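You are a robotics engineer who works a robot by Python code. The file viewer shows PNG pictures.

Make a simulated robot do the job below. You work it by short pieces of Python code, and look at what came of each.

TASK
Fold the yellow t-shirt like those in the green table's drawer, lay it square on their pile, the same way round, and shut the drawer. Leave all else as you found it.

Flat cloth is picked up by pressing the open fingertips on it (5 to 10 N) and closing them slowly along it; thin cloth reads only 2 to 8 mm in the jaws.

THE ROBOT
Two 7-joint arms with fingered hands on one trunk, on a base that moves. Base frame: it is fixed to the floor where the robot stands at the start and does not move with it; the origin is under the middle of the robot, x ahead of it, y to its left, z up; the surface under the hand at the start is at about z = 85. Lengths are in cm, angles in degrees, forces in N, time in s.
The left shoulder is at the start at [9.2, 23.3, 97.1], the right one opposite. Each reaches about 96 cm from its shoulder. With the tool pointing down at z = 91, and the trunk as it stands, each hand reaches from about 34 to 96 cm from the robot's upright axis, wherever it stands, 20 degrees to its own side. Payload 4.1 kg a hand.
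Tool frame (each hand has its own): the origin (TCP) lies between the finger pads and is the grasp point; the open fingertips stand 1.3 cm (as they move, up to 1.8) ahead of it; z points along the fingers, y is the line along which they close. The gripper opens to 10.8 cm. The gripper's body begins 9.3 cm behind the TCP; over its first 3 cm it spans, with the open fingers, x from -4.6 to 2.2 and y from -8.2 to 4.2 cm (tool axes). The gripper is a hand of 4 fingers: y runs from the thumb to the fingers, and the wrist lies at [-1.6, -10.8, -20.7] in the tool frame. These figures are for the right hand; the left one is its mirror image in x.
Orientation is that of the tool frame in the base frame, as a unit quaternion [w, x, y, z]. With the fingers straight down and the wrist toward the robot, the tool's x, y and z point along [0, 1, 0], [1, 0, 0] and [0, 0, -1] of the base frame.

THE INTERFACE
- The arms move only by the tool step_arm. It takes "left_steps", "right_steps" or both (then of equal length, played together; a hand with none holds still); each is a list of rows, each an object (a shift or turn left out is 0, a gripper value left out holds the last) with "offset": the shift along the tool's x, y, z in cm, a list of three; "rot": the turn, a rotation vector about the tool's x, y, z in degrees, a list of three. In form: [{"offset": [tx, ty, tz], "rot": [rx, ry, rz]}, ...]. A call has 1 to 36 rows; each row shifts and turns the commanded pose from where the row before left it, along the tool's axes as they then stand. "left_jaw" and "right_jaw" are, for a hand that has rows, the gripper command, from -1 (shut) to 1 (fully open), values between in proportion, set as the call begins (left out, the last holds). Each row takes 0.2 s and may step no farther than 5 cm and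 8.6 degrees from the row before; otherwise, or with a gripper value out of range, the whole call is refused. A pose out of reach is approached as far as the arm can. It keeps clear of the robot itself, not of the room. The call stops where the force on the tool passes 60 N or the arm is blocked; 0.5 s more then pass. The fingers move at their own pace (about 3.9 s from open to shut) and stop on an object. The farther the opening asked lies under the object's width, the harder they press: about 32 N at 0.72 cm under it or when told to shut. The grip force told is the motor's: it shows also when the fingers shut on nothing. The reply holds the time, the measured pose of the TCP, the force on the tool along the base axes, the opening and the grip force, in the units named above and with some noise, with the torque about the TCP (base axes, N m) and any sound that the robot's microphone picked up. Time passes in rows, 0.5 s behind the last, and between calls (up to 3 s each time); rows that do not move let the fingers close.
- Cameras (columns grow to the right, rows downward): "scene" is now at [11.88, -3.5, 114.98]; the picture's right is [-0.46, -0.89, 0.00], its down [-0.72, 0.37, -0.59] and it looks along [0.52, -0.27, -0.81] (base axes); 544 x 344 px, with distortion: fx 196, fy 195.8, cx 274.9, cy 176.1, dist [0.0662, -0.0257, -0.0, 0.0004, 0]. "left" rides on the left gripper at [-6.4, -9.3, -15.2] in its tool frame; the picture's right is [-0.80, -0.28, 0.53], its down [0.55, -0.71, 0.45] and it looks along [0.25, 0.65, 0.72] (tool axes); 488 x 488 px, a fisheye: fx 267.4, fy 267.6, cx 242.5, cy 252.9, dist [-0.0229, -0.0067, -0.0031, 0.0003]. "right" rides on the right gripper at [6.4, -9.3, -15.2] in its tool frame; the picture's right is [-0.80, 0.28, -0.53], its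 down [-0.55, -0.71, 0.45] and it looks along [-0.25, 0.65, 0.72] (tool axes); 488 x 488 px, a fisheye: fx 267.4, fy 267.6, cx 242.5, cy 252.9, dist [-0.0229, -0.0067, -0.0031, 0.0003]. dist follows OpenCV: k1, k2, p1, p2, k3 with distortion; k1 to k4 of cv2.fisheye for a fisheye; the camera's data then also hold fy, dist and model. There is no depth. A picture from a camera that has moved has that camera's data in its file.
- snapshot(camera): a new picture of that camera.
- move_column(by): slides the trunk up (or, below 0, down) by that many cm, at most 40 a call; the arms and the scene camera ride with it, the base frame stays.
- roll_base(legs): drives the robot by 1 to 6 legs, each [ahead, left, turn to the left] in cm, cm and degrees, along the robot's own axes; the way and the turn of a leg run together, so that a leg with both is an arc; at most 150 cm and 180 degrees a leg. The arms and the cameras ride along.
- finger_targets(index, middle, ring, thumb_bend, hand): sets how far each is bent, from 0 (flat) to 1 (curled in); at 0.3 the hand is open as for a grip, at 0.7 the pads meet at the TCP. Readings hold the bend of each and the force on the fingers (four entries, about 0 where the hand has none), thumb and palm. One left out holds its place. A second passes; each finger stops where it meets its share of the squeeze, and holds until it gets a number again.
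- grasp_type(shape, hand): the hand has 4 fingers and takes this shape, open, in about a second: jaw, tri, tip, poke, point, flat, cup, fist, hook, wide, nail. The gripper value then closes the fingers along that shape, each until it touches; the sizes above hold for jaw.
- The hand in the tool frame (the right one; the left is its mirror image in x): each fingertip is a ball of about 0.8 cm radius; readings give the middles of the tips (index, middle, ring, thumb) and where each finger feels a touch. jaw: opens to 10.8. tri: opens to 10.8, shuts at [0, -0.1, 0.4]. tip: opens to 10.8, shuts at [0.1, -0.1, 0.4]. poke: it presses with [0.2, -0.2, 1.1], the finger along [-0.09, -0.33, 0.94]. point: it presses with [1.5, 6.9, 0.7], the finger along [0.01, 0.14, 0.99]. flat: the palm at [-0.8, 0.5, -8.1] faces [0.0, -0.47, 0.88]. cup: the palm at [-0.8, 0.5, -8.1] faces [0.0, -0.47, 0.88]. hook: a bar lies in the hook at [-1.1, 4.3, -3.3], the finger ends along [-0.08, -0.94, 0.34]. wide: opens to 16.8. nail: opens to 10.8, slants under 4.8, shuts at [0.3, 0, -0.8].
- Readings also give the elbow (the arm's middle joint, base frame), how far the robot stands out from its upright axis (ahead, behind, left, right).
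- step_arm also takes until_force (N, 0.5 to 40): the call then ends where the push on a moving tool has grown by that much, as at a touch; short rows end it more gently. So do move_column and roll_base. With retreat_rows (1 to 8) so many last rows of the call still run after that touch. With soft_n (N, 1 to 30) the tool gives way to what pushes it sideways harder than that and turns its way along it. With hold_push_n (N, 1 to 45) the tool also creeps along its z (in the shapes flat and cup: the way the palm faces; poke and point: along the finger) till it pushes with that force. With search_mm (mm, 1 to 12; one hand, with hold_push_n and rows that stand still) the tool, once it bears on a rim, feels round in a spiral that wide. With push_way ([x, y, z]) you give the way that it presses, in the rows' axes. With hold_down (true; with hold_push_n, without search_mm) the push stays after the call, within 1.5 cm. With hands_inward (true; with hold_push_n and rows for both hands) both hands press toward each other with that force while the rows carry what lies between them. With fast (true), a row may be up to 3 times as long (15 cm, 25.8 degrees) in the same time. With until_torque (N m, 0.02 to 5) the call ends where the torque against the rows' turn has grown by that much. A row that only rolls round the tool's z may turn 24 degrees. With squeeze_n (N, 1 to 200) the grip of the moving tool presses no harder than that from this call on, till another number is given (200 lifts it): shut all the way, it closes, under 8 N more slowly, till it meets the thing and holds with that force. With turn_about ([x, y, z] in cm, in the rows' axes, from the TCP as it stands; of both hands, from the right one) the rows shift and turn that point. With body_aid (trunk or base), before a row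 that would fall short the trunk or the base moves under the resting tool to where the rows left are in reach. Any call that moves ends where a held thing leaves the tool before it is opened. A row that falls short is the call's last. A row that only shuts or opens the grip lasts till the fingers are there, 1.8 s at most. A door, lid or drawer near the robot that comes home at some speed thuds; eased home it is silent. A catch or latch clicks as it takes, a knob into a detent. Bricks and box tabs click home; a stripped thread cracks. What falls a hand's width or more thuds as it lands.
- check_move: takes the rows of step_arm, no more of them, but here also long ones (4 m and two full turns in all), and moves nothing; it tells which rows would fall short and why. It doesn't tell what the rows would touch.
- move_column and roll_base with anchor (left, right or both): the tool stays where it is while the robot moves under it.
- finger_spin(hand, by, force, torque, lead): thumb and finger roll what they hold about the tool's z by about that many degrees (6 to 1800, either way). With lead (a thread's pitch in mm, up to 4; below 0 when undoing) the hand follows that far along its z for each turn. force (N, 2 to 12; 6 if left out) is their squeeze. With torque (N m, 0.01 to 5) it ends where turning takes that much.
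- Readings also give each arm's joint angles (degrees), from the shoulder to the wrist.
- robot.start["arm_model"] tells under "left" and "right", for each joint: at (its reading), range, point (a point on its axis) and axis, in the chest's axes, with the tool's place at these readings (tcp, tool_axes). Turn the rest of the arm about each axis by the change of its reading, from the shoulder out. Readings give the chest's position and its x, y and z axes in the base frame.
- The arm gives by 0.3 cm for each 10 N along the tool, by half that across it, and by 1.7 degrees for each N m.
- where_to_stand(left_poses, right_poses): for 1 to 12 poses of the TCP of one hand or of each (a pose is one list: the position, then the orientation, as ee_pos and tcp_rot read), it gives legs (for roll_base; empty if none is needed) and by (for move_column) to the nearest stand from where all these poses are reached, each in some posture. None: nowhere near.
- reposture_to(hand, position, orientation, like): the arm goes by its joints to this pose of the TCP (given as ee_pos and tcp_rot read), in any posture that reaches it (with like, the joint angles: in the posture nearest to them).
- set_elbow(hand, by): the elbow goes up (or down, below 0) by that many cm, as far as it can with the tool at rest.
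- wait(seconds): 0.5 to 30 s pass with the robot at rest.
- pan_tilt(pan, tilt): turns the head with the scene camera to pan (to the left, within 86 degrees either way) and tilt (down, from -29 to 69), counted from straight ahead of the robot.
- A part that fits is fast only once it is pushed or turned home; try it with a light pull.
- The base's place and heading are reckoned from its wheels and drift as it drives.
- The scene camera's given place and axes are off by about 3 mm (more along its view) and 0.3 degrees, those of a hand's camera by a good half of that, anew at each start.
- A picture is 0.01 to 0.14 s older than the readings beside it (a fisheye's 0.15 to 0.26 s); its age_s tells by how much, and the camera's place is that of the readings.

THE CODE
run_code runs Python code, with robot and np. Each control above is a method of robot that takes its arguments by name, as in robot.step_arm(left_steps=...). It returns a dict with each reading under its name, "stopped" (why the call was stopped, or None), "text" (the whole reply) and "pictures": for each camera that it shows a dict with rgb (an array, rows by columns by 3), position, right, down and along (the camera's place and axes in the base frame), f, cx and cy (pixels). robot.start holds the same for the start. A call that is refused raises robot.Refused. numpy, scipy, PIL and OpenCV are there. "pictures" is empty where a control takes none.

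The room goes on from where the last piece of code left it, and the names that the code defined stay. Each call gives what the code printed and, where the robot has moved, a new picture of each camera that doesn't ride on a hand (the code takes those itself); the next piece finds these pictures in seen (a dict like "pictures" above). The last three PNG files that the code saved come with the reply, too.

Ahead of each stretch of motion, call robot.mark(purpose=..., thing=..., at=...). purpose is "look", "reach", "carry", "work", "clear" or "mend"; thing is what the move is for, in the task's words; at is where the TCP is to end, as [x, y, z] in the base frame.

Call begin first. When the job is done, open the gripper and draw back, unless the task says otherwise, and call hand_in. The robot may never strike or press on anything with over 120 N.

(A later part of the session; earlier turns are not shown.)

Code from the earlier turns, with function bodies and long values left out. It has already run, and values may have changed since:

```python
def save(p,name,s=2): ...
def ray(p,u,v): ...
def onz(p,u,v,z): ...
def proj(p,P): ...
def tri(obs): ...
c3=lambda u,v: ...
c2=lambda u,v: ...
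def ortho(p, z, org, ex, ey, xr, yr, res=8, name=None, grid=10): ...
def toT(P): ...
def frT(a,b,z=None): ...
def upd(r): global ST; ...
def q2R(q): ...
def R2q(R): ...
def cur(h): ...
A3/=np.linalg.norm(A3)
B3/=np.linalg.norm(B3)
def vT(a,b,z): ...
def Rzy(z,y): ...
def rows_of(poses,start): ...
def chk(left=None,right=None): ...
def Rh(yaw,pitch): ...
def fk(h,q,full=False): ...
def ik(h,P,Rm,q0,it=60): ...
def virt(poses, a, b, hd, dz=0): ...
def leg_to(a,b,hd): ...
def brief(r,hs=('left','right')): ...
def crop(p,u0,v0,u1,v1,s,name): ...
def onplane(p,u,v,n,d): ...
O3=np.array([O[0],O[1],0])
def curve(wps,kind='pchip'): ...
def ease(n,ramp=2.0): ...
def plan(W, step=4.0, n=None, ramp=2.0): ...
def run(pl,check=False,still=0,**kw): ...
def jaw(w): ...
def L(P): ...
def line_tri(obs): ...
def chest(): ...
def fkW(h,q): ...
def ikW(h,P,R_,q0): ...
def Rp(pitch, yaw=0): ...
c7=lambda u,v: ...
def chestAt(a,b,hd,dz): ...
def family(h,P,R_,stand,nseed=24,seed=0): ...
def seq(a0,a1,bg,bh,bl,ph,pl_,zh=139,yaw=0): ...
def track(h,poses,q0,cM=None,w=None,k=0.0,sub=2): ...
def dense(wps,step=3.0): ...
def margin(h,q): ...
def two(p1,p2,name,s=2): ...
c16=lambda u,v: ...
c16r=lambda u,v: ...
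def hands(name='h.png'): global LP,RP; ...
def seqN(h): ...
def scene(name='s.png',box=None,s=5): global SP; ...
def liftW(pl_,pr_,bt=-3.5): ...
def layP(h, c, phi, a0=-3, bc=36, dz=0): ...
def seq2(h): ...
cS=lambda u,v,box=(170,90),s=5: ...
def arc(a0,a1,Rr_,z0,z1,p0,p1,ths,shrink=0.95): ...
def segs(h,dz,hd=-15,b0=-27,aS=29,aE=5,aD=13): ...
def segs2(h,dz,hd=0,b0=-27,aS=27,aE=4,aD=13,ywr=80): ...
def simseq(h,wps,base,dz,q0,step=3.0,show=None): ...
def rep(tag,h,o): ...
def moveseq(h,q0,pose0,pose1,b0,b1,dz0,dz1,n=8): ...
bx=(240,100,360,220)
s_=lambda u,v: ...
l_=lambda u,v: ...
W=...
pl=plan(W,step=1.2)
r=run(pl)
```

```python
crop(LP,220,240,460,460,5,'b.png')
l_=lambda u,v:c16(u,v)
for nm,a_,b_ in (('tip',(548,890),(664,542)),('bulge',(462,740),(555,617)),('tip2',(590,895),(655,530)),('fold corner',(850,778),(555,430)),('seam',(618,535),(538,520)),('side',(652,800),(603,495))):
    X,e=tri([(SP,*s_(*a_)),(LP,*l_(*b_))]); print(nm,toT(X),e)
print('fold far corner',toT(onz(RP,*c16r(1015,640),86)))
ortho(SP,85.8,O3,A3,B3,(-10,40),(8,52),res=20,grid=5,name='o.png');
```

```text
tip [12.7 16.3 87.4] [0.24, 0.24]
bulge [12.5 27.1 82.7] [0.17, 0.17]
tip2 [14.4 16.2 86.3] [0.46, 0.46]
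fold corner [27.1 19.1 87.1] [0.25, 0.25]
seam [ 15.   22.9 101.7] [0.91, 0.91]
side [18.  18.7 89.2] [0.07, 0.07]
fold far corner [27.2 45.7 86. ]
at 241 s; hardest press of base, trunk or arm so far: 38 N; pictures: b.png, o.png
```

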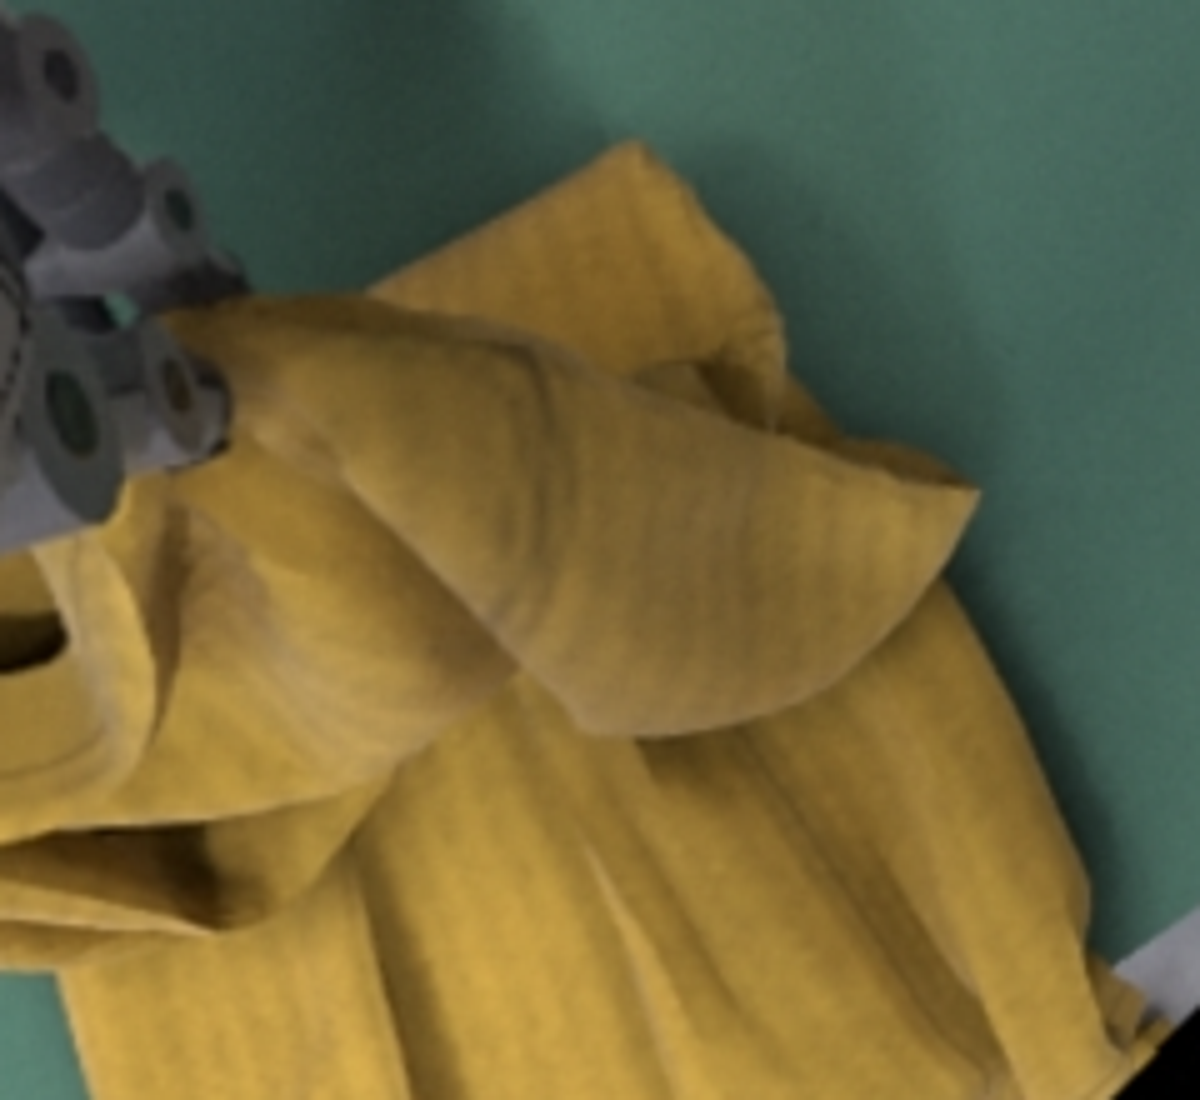

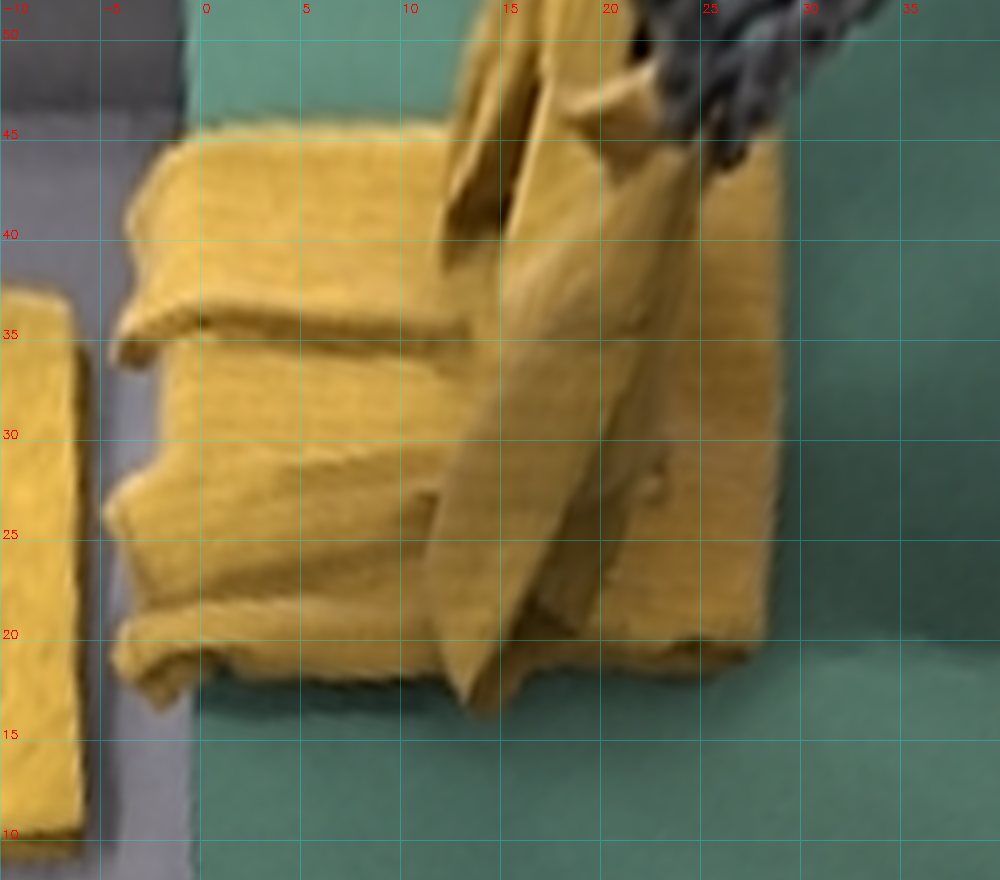

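```python
pics={k:v for k,v in globals().items() if isinstance(v,dict) and 'rgb' in v}
print([(k,toT(v['position']).tolist()) for k,v in pics.items()])
ortho(robot.start['pictures']['scene'],85.3,O3,A3,B3,(-5,88),(-3,73),res=12,grid=10,name='o.png');
import os; print(sorted([f for f in os.listdir('.') if f.endswith('.png')]))
```

```text
[('p', [19.6, -18.4, 115.0]), ('L0', [3.3, 22.5, 99.9]), ('S0', [19.6, -18.4, 115.0]), ('S1', [12.2, -20.1, 116.6]), ('S2', [-18.8, -16.2, 116.9]), ('L2', [-20.1, 26.0, 99.9]), ('L3', [-27.1, 24.7, 69.7]), ('L4', [-19.4, 25.5, 67.6]), ('S5', [-18.7, -16.2, 116.9]), ('L6', [-35.1, 15.7, 112.6]), ('S6', [-18.9, -16.2, 117.0]), ('S7', [-18.8, -15.9, 156.9]), ('S8', [26.0, -15.3, 154.8]), ('L8', [15.6, 31.3, 117.2]), ('R8', [58.4, 31.7, 117.1]), ('LP', [6.1, 20.8, 120.9]), ('RP', [22.5, 37.8, 123.1]), ('S9', [26.0, -15.2, 154.8]), ('S10', [16.0, -21.8, 156.2]), ('SP', [-3.4, -16.0, 152.8])]
['a.png', 'b.png', 'h.png', 'l0.png', 'l2.png', 'l3.png', 'l6.png', 'o.png', 'o0.png', 'o1.png', 'o2.png', 'r0.png', 's.png', 's0.png', 's1.png', 's2.png', 's5.png', 's6.png', 's8.png']
at 241 s; hardest press of base, trunk or arm so far: 38 N; pictures: o.png
```

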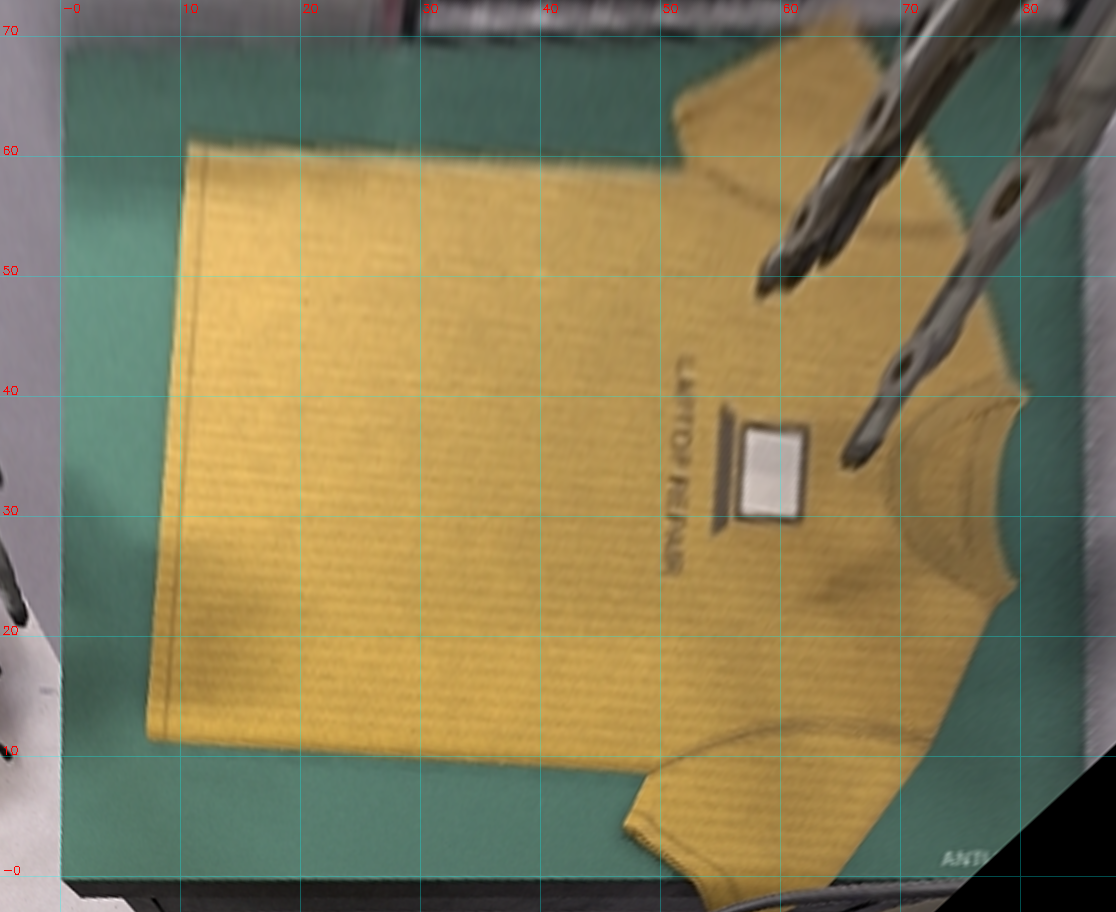

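```python
W={'left':[(frT(19.5,28.3,111.0),Rp(3,-105)),(frT(22.5,30.0,113.4),Rp(0,-135))],
   'right':[(frT(19.3,45.5,110.0),Rp(-9,88)),(frT(22.0,46.8,112.2),Rp(-8,88))]}
pl=plan(W,step=1.5)
t=run(pl,check=True); print(len(pl['left']),t.split('\n')[0])
if t.startswith('every'):
    robot.mark(purpose='mend',thing='near sleeve of the yellow t-shirt, back inside the fold',at=L(W['left'][-1][0]))
    r=run(pl,still=2); brief(r)
    hands('h.png'); scene(box=bx,s=9)
else: print(t)
```

```text
18 every row is in reach
t 246.3 stopped None
left T [ 22.5  30.1 113.4] F [-0.7, 1.8, 2.6] w 0.0 g 32.1 ff [0.1, 0.1, 0.0, 0.0, 0.1, 0.0] q [97.5, -6.9, -61.7, 34.9, 117.4, -83.0, -73.1] elb [ -9.4  13.5 135.7]
right T [ 22.   46.8 112.2] F [-0.1, 0.9, -0.6] w 0.0 g 32.6 ff [0.0, 0.0, 0.0, 0.0, 0.1, 0.1] q [68.8, 43.8, -39.8, 63.2, 93.7, -91.9, -57.7] elb [ 35.9  14.1 128.9]
base T [ -5.2 -28.8] 0.5 chest z 133.0 {}
at 246 s; hardest press of base, trunk or arm so far: 38 N; pictures: scene, h.png, s.png
```

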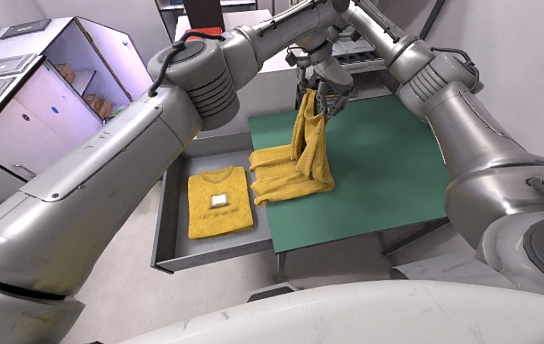

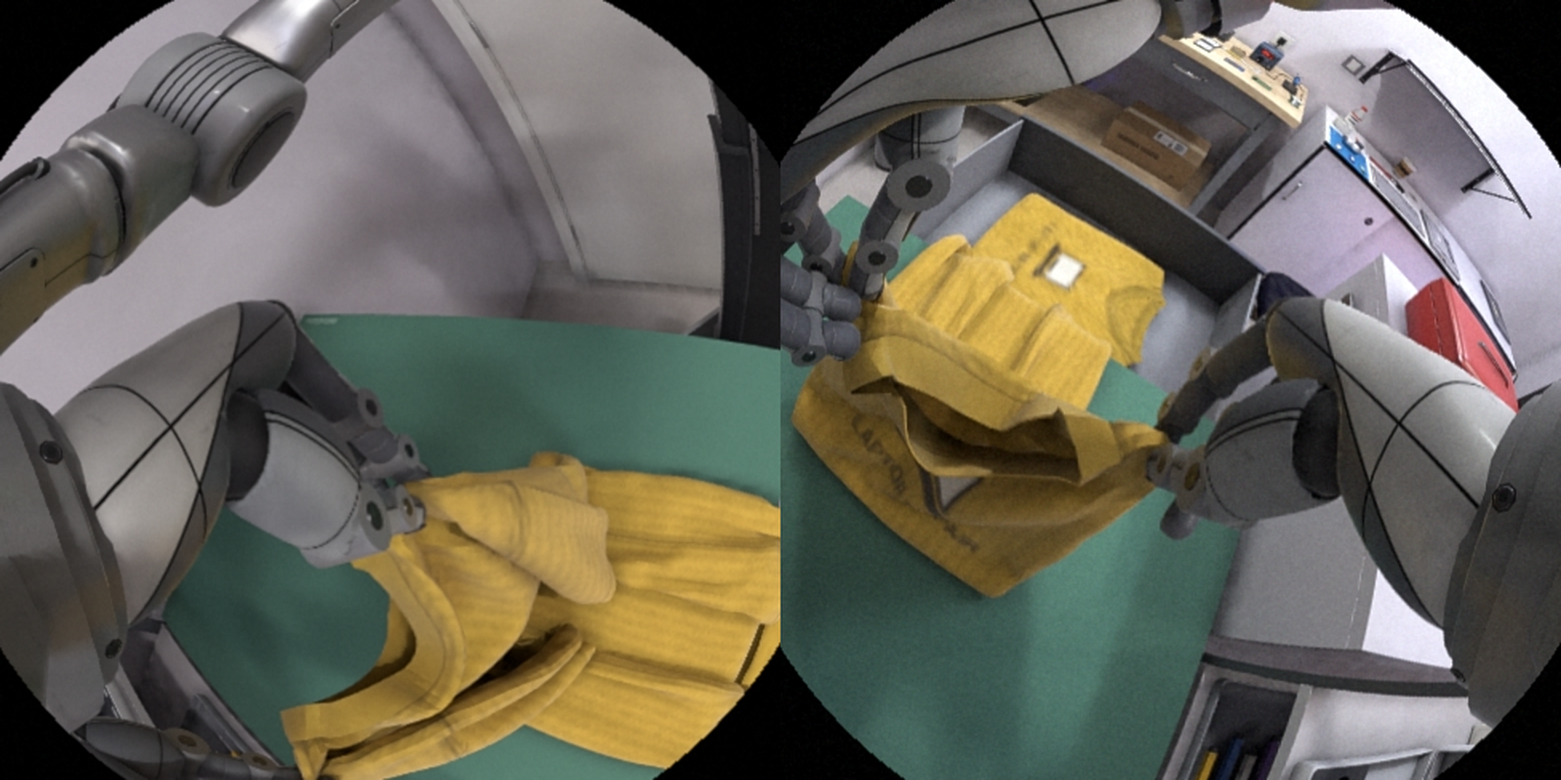

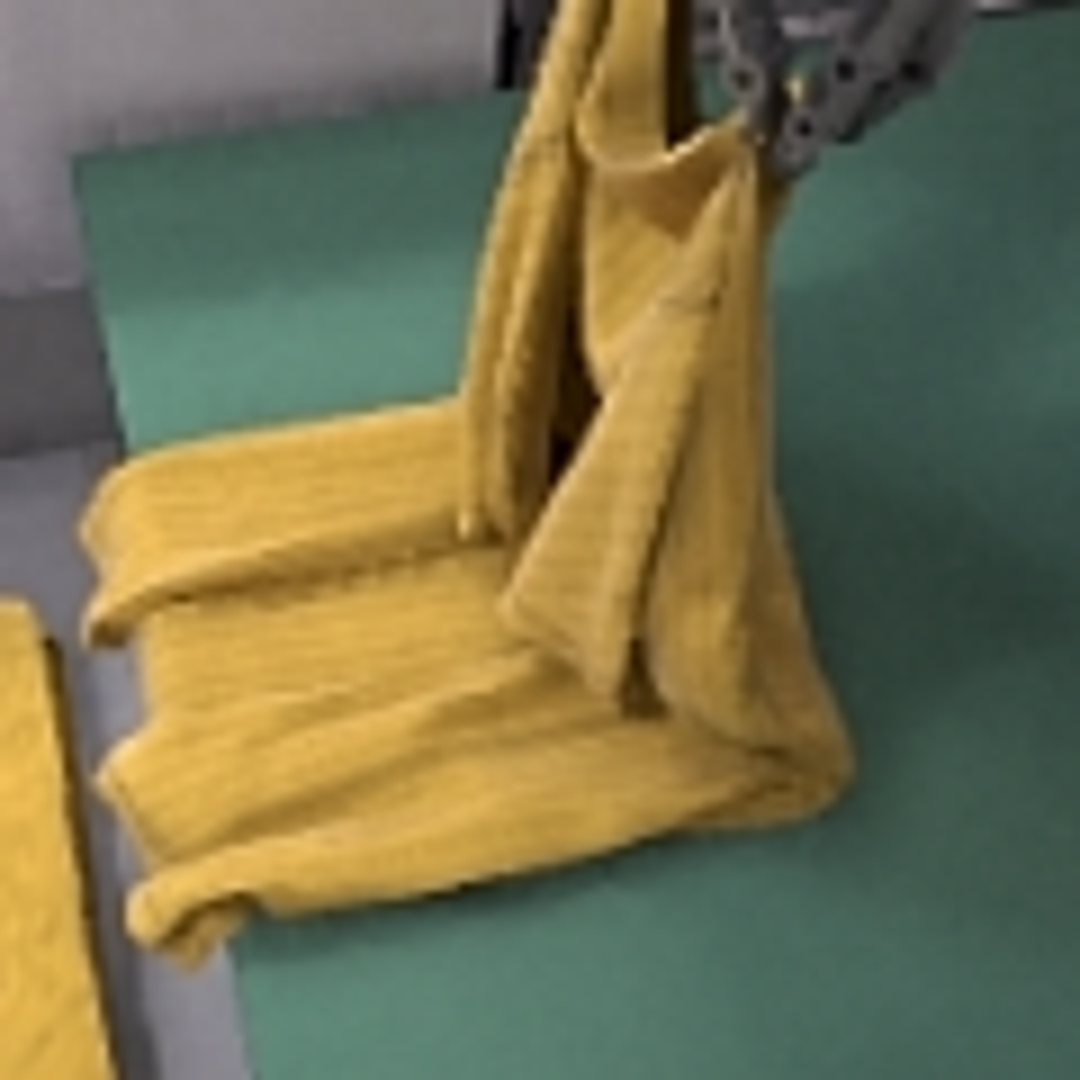

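```python
for nm,a_,b_ in (('tip',(610,695),(607,512)),('bulge',(505,610),(612,598)),('seam',(718,297),(517,487)),('fold corner',(850,775),(548,455)),('far sleeve tip',(470,535),(592,650))):
    X,e=tri([(SP,*s_(*a_)),(LP,*l_(*b_))]); print(nm,toT(X),e)
print('fold far corner',toT(onz(RP,*c16r(992,597),86)))
crop(LP,200,250,488,488,4,'b.png'); crop(RP,0,110,300,390,4,'a.png')
```

```text
tip [17.4 23.5 90.2] [0.12, 0.12]
bulge [14.6 30.5 88. ] [0.32, 0.32]
seam [ 19.5  27.3 109. ] [0.46, 0.46]
fold corner [26.3 18.8 88. ] [0.75, 0.75]
far sleeve tip [14.4 35.6 87.5] [0.26, 0.26]
fold far corner [29.8 45.4 86. ]
at 246 s; hardest press of base, trunk or arm so far: 38 N; pictures: b.png, a.png
```

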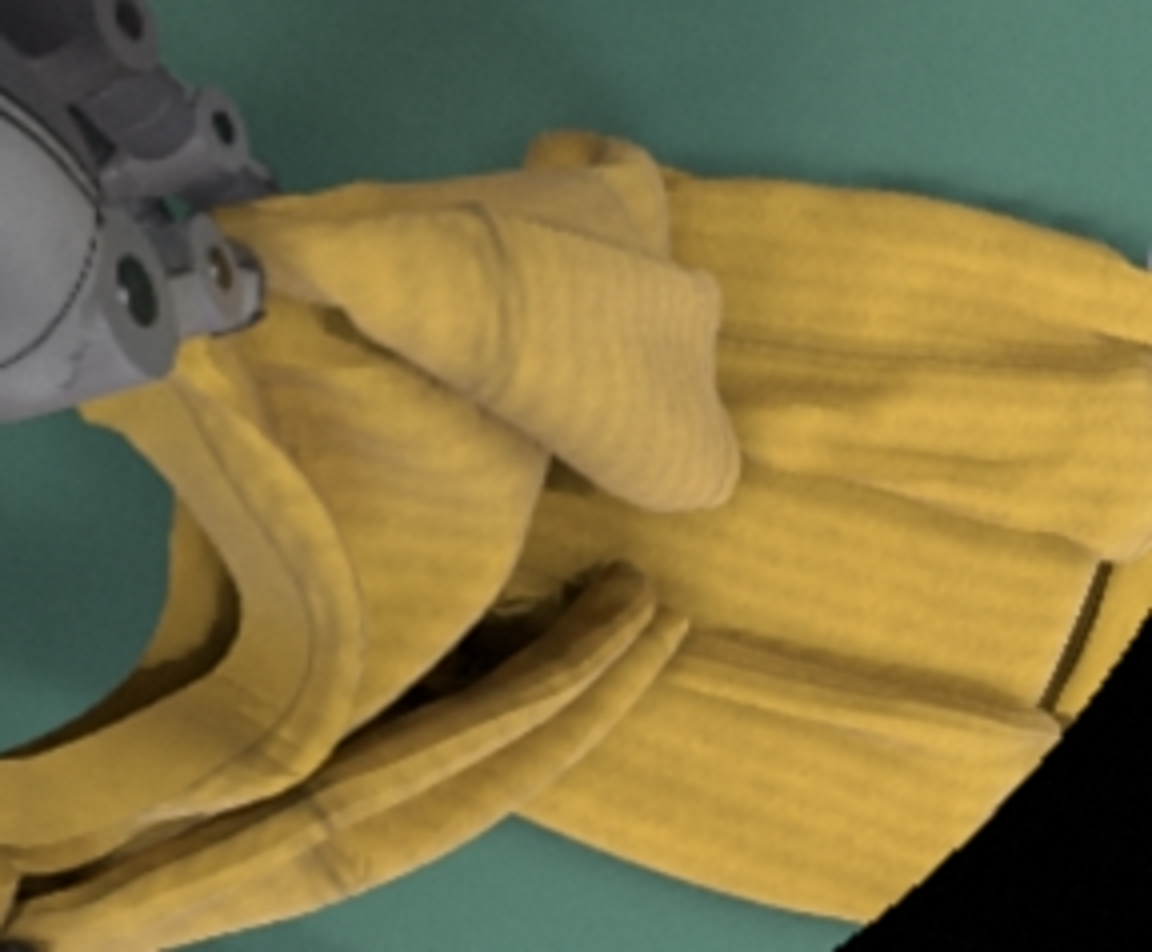

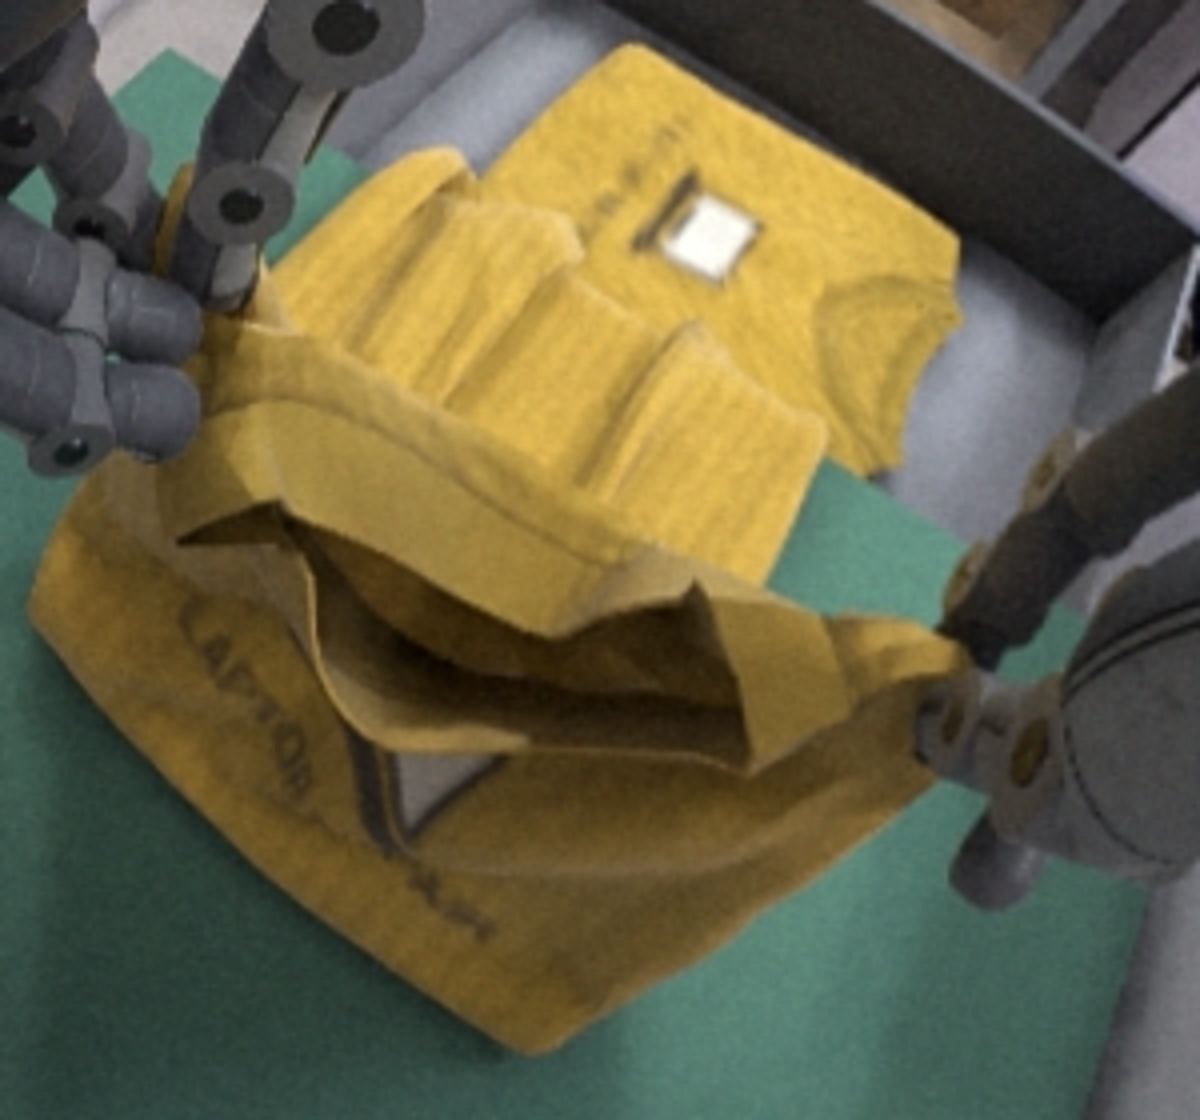

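```python
W={'left':[(frT(22,30.4,110.2),Rp(0,-134)),(frT(19,28.2,107),Rp(3,-124)),(frT(13,23.6,103.6),Rp(9,-104)),(frT(6.3,21,98.6),Rp(16,-92)),(frT(1.2,20.2,93.2),Rp(22,-88)),(frT(-1.5,20.1,89),Rp(25,-86))],
   'right':[(frT(21.6,46.6,109.8),Rp(-8,88)),(frT(18.8,45.6,107),Rp(-10,88)),(frT(13,44.4,103.6),Rp(-14,88)),(frT(6.3,43.9,98.6),Rp(-20,88)),(frT(1.2,43.7,93.2),Rp(-26,88)),(frT(-1.5,43.7,89),Rp(-30,88))]}
pl=plan(W,step=2.0)
t=run(pl,check=True); print(len(pl['left']),t.split('\n')[0])
if t.startswith('every') and len(pl['left'])<=36:
    robot.mark(purpose='work',thing='fold the yellow t-shirt in half',at=L(W['left'][-1][0]))
    r=run(pl); brief(r)
    hands('h.png'); scene(box=(200,110,360,230),s=7)
else: print(t)
```

```text
24 left hand would fall short: row 1, 2 (row 1: the arm would meet the robot's body; short by 0.5 cm and 0.0 degrees; another posture of the arm reaches the last pose; with body_aid the robot looks for a place from which the rows are in reach)
left hand would fall short: row 1, 2 (row 1: the arm would meet the robot's body; short by 0.5 cm and 0.0 degrees; another posture of the arm reaches the last pose; with body_aid the robot looks for a place from which the rows are in reach)
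left fingertips at the last pose, as now bent (base frame): [[53.8, 4.8, 88.8], [55.8, 4.6, 88.7], [57.6, 4.2, 89.1], [55.0, 5.7, 88.3]]
right fingertips at the last pose, as now bent (base frame): [[77.3, -0.8, 87.5], [78.2, -3.9, 89.7], [80.2, -3.2, 88.6], [77.3, -1.7, 88.7]]
at 246 s; hardest press of base, trunk or arm so far: 38 N; pictures: scene
```

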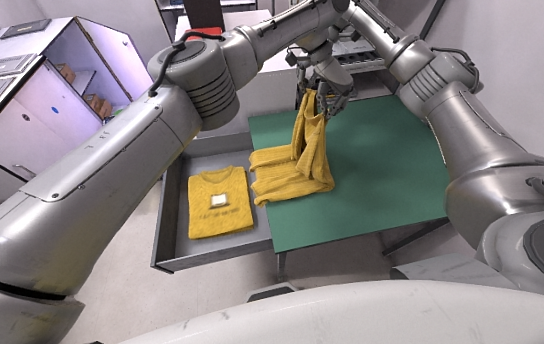

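```python
W['left'][0]=(frT(21.8,29.8,110.2),Rp(1,-129)); W['left'][1]=(frT(19,27.9,107),Rp(4,-119)); W['right'][0]=(frT(21.8,46.9,109.6),Rp(-8,88)); W['right'][1]=(frT(19,45.9,107),Rp(-10,88))
pl=plan(W,step=2.0)
t=run(pl,check=True); print(len(pl['left']),t.split('\n')[0])
if t.startswith('every') and len(pl['left'])<=36:
    robot.mark(purpose='work',thing='fold the yellow t-shirt in half',at=L(W['left'][-1][0]))
    r=run(pl); brief(r)
    hands('h.png'); scene(box=(200,110,360,230),s=7)
else: print(t)
```

```text
22 every row is in reach
t 252.1 stopped None
left T [-1.7 19.9 89. ] F [0.3, 0.0, 2.8] w 0.0 g 32.3 ff [0.0, 0.0, 0.1, 0.1, 0.1, 0.0] q [55.7, 44.2, -95.2, 109.8, 52.6, -2.8, 2.1] elb [-48.9   8.8 118.9]
right T [-1.8 43.7 89. ] F [-2.7, 0.1, 0.7] w 0.03 g 32.0 ff [0.1, 0.0, 0.0, 0.1, 0.1, 0.0] q [67.7, 8.7, -62.3, 44.1, 69.3, -75.9, -43.3] elb [ 14.   15.4 119.6]
base T [ -5.2 -28.8] 0.5 chest z 133.04 {}
at 253 s; hardest press of base, trunk or arm so far: 38 N; pictures: scene, h.png, s.png
```

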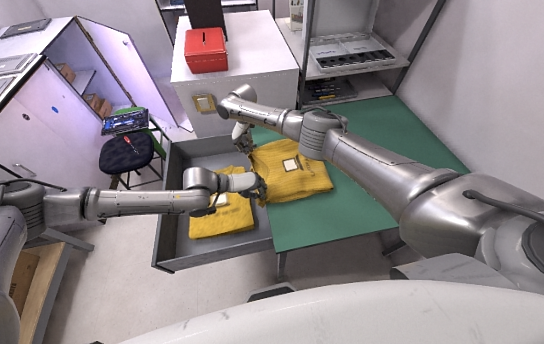

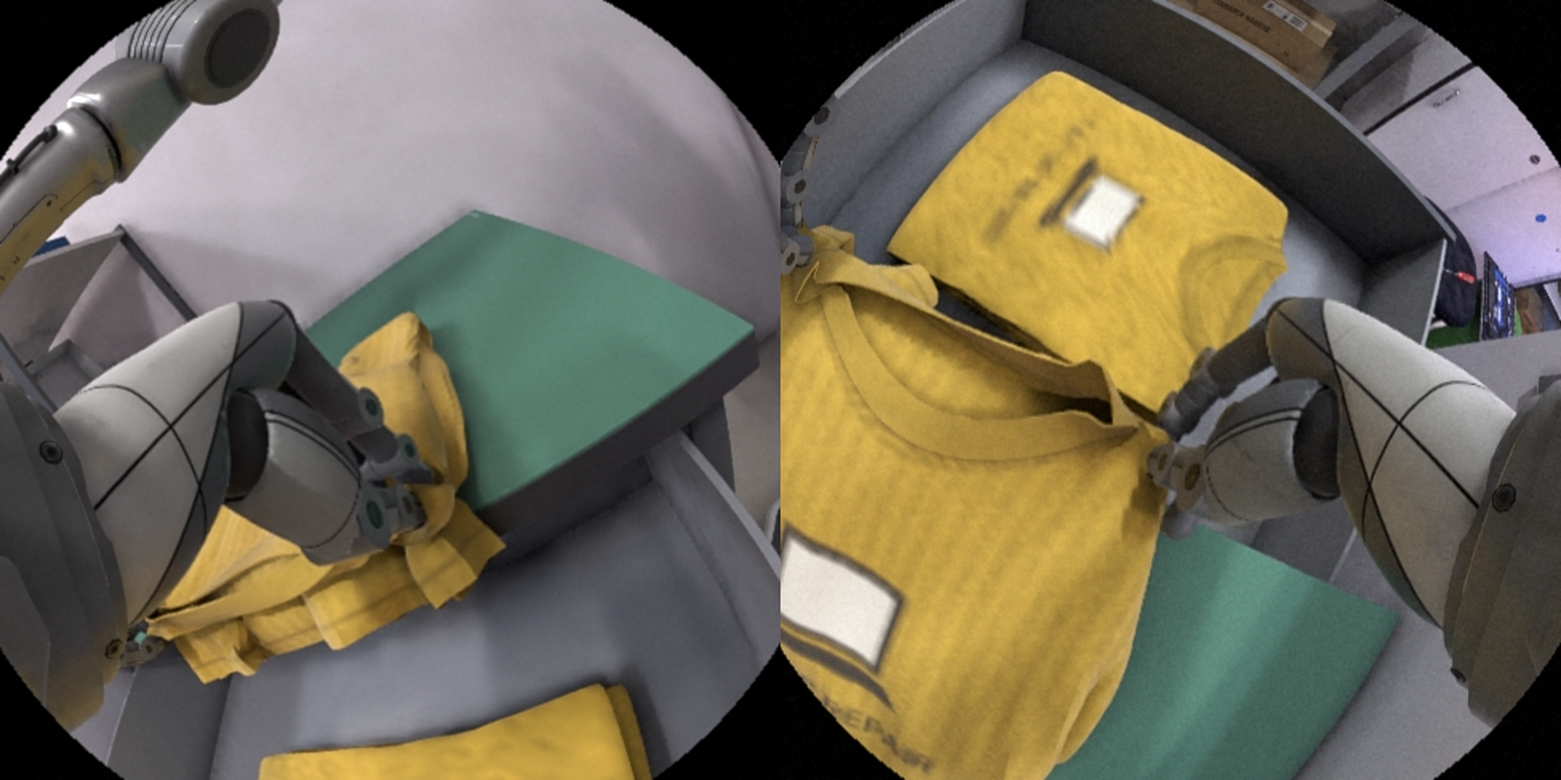

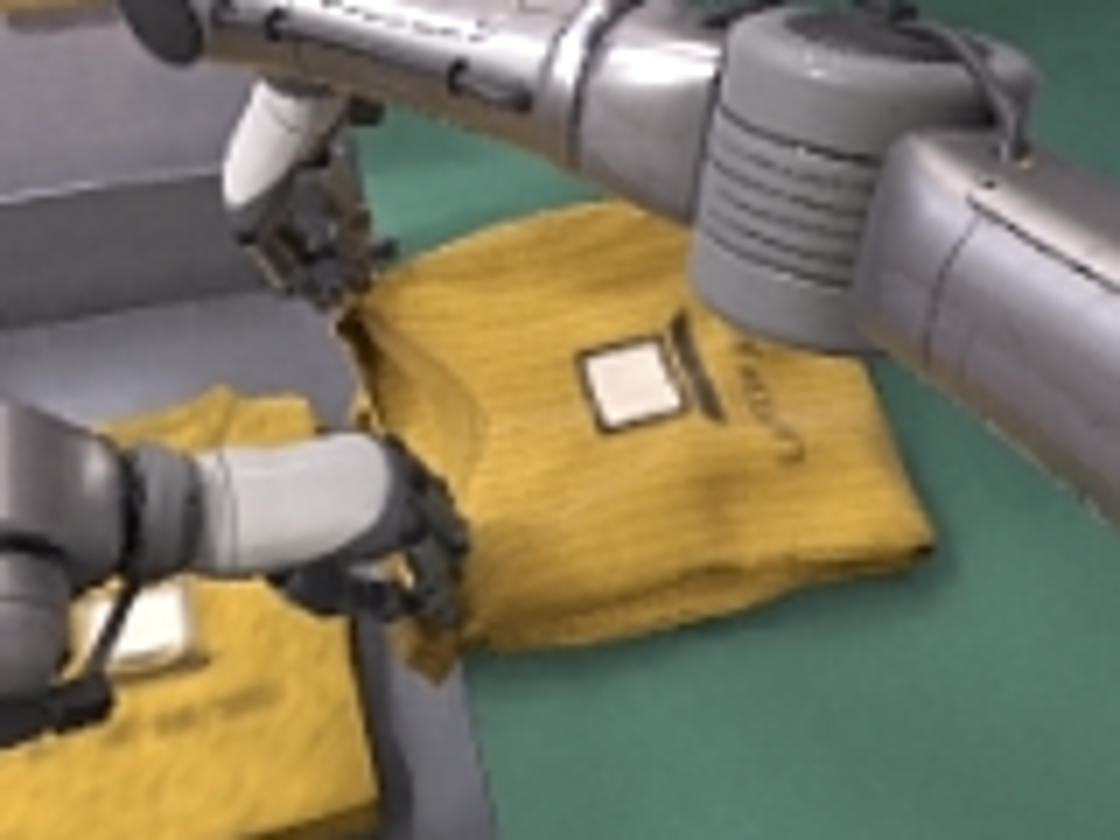

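```python
crop(LP,60,280,340,450,5,'b.png'); crop(RP,0,120,280,320,5,'a.png')
ortho(SP,87.2,O3,A3,B3,(-10,35),(10,52),res=20,grid=5,name='o.png');
print(toT(LP['position']),toT(RP['position']))
for nm,uv in (('hem near1',(505,547)),('hem near2',(437,608)),('flap inner',(335,650)),('mid',(280,652)),('far flap',(255,670)),('far corner',(205,683))):
    print(nm,[toT(onplane(LP,*c16(*uv),frT(a_,0,0),A3)).tolist() for a_ in (-1,-2.5,-4)])
```

```text
[-16.1  12.3  98.9] [ -1.6  37.3 106.9]
hem near1 [[196.7, 89.7, -142.6], [173.2, 81.2, -116.0], [155.3, 74.7, -95.7]]
hem near2 [[-864.0, -633.7, 1209.8], [-2239.3, -1681.8, 3012.0], [4084.7, 3137.4, -5274.7]]
flap inner [[-113.8, -122.1, 232.2], [-123.9, -136.0, 246.0], [-135.6, -152.1, 262.0]]
mid [[-85.3, -102.6, 185.8], [-90.8, -111.8, 192.7], [-96.9, -121.9, 200.4]]
far flap [[-67.1, -90.2, 168.7], [-70.5, -96.9, 173.2], [-74.0, -104.1, 178.1]]
far corner [[-50.7, -79.0, 147.9], [-52.5, -83.8, 150.5], [-54.4, -88.8, 153.2]]
at 253 s; hardest press of base, trunk or arm so far: 38 N; pictures: b.png, a.png, o.png
```

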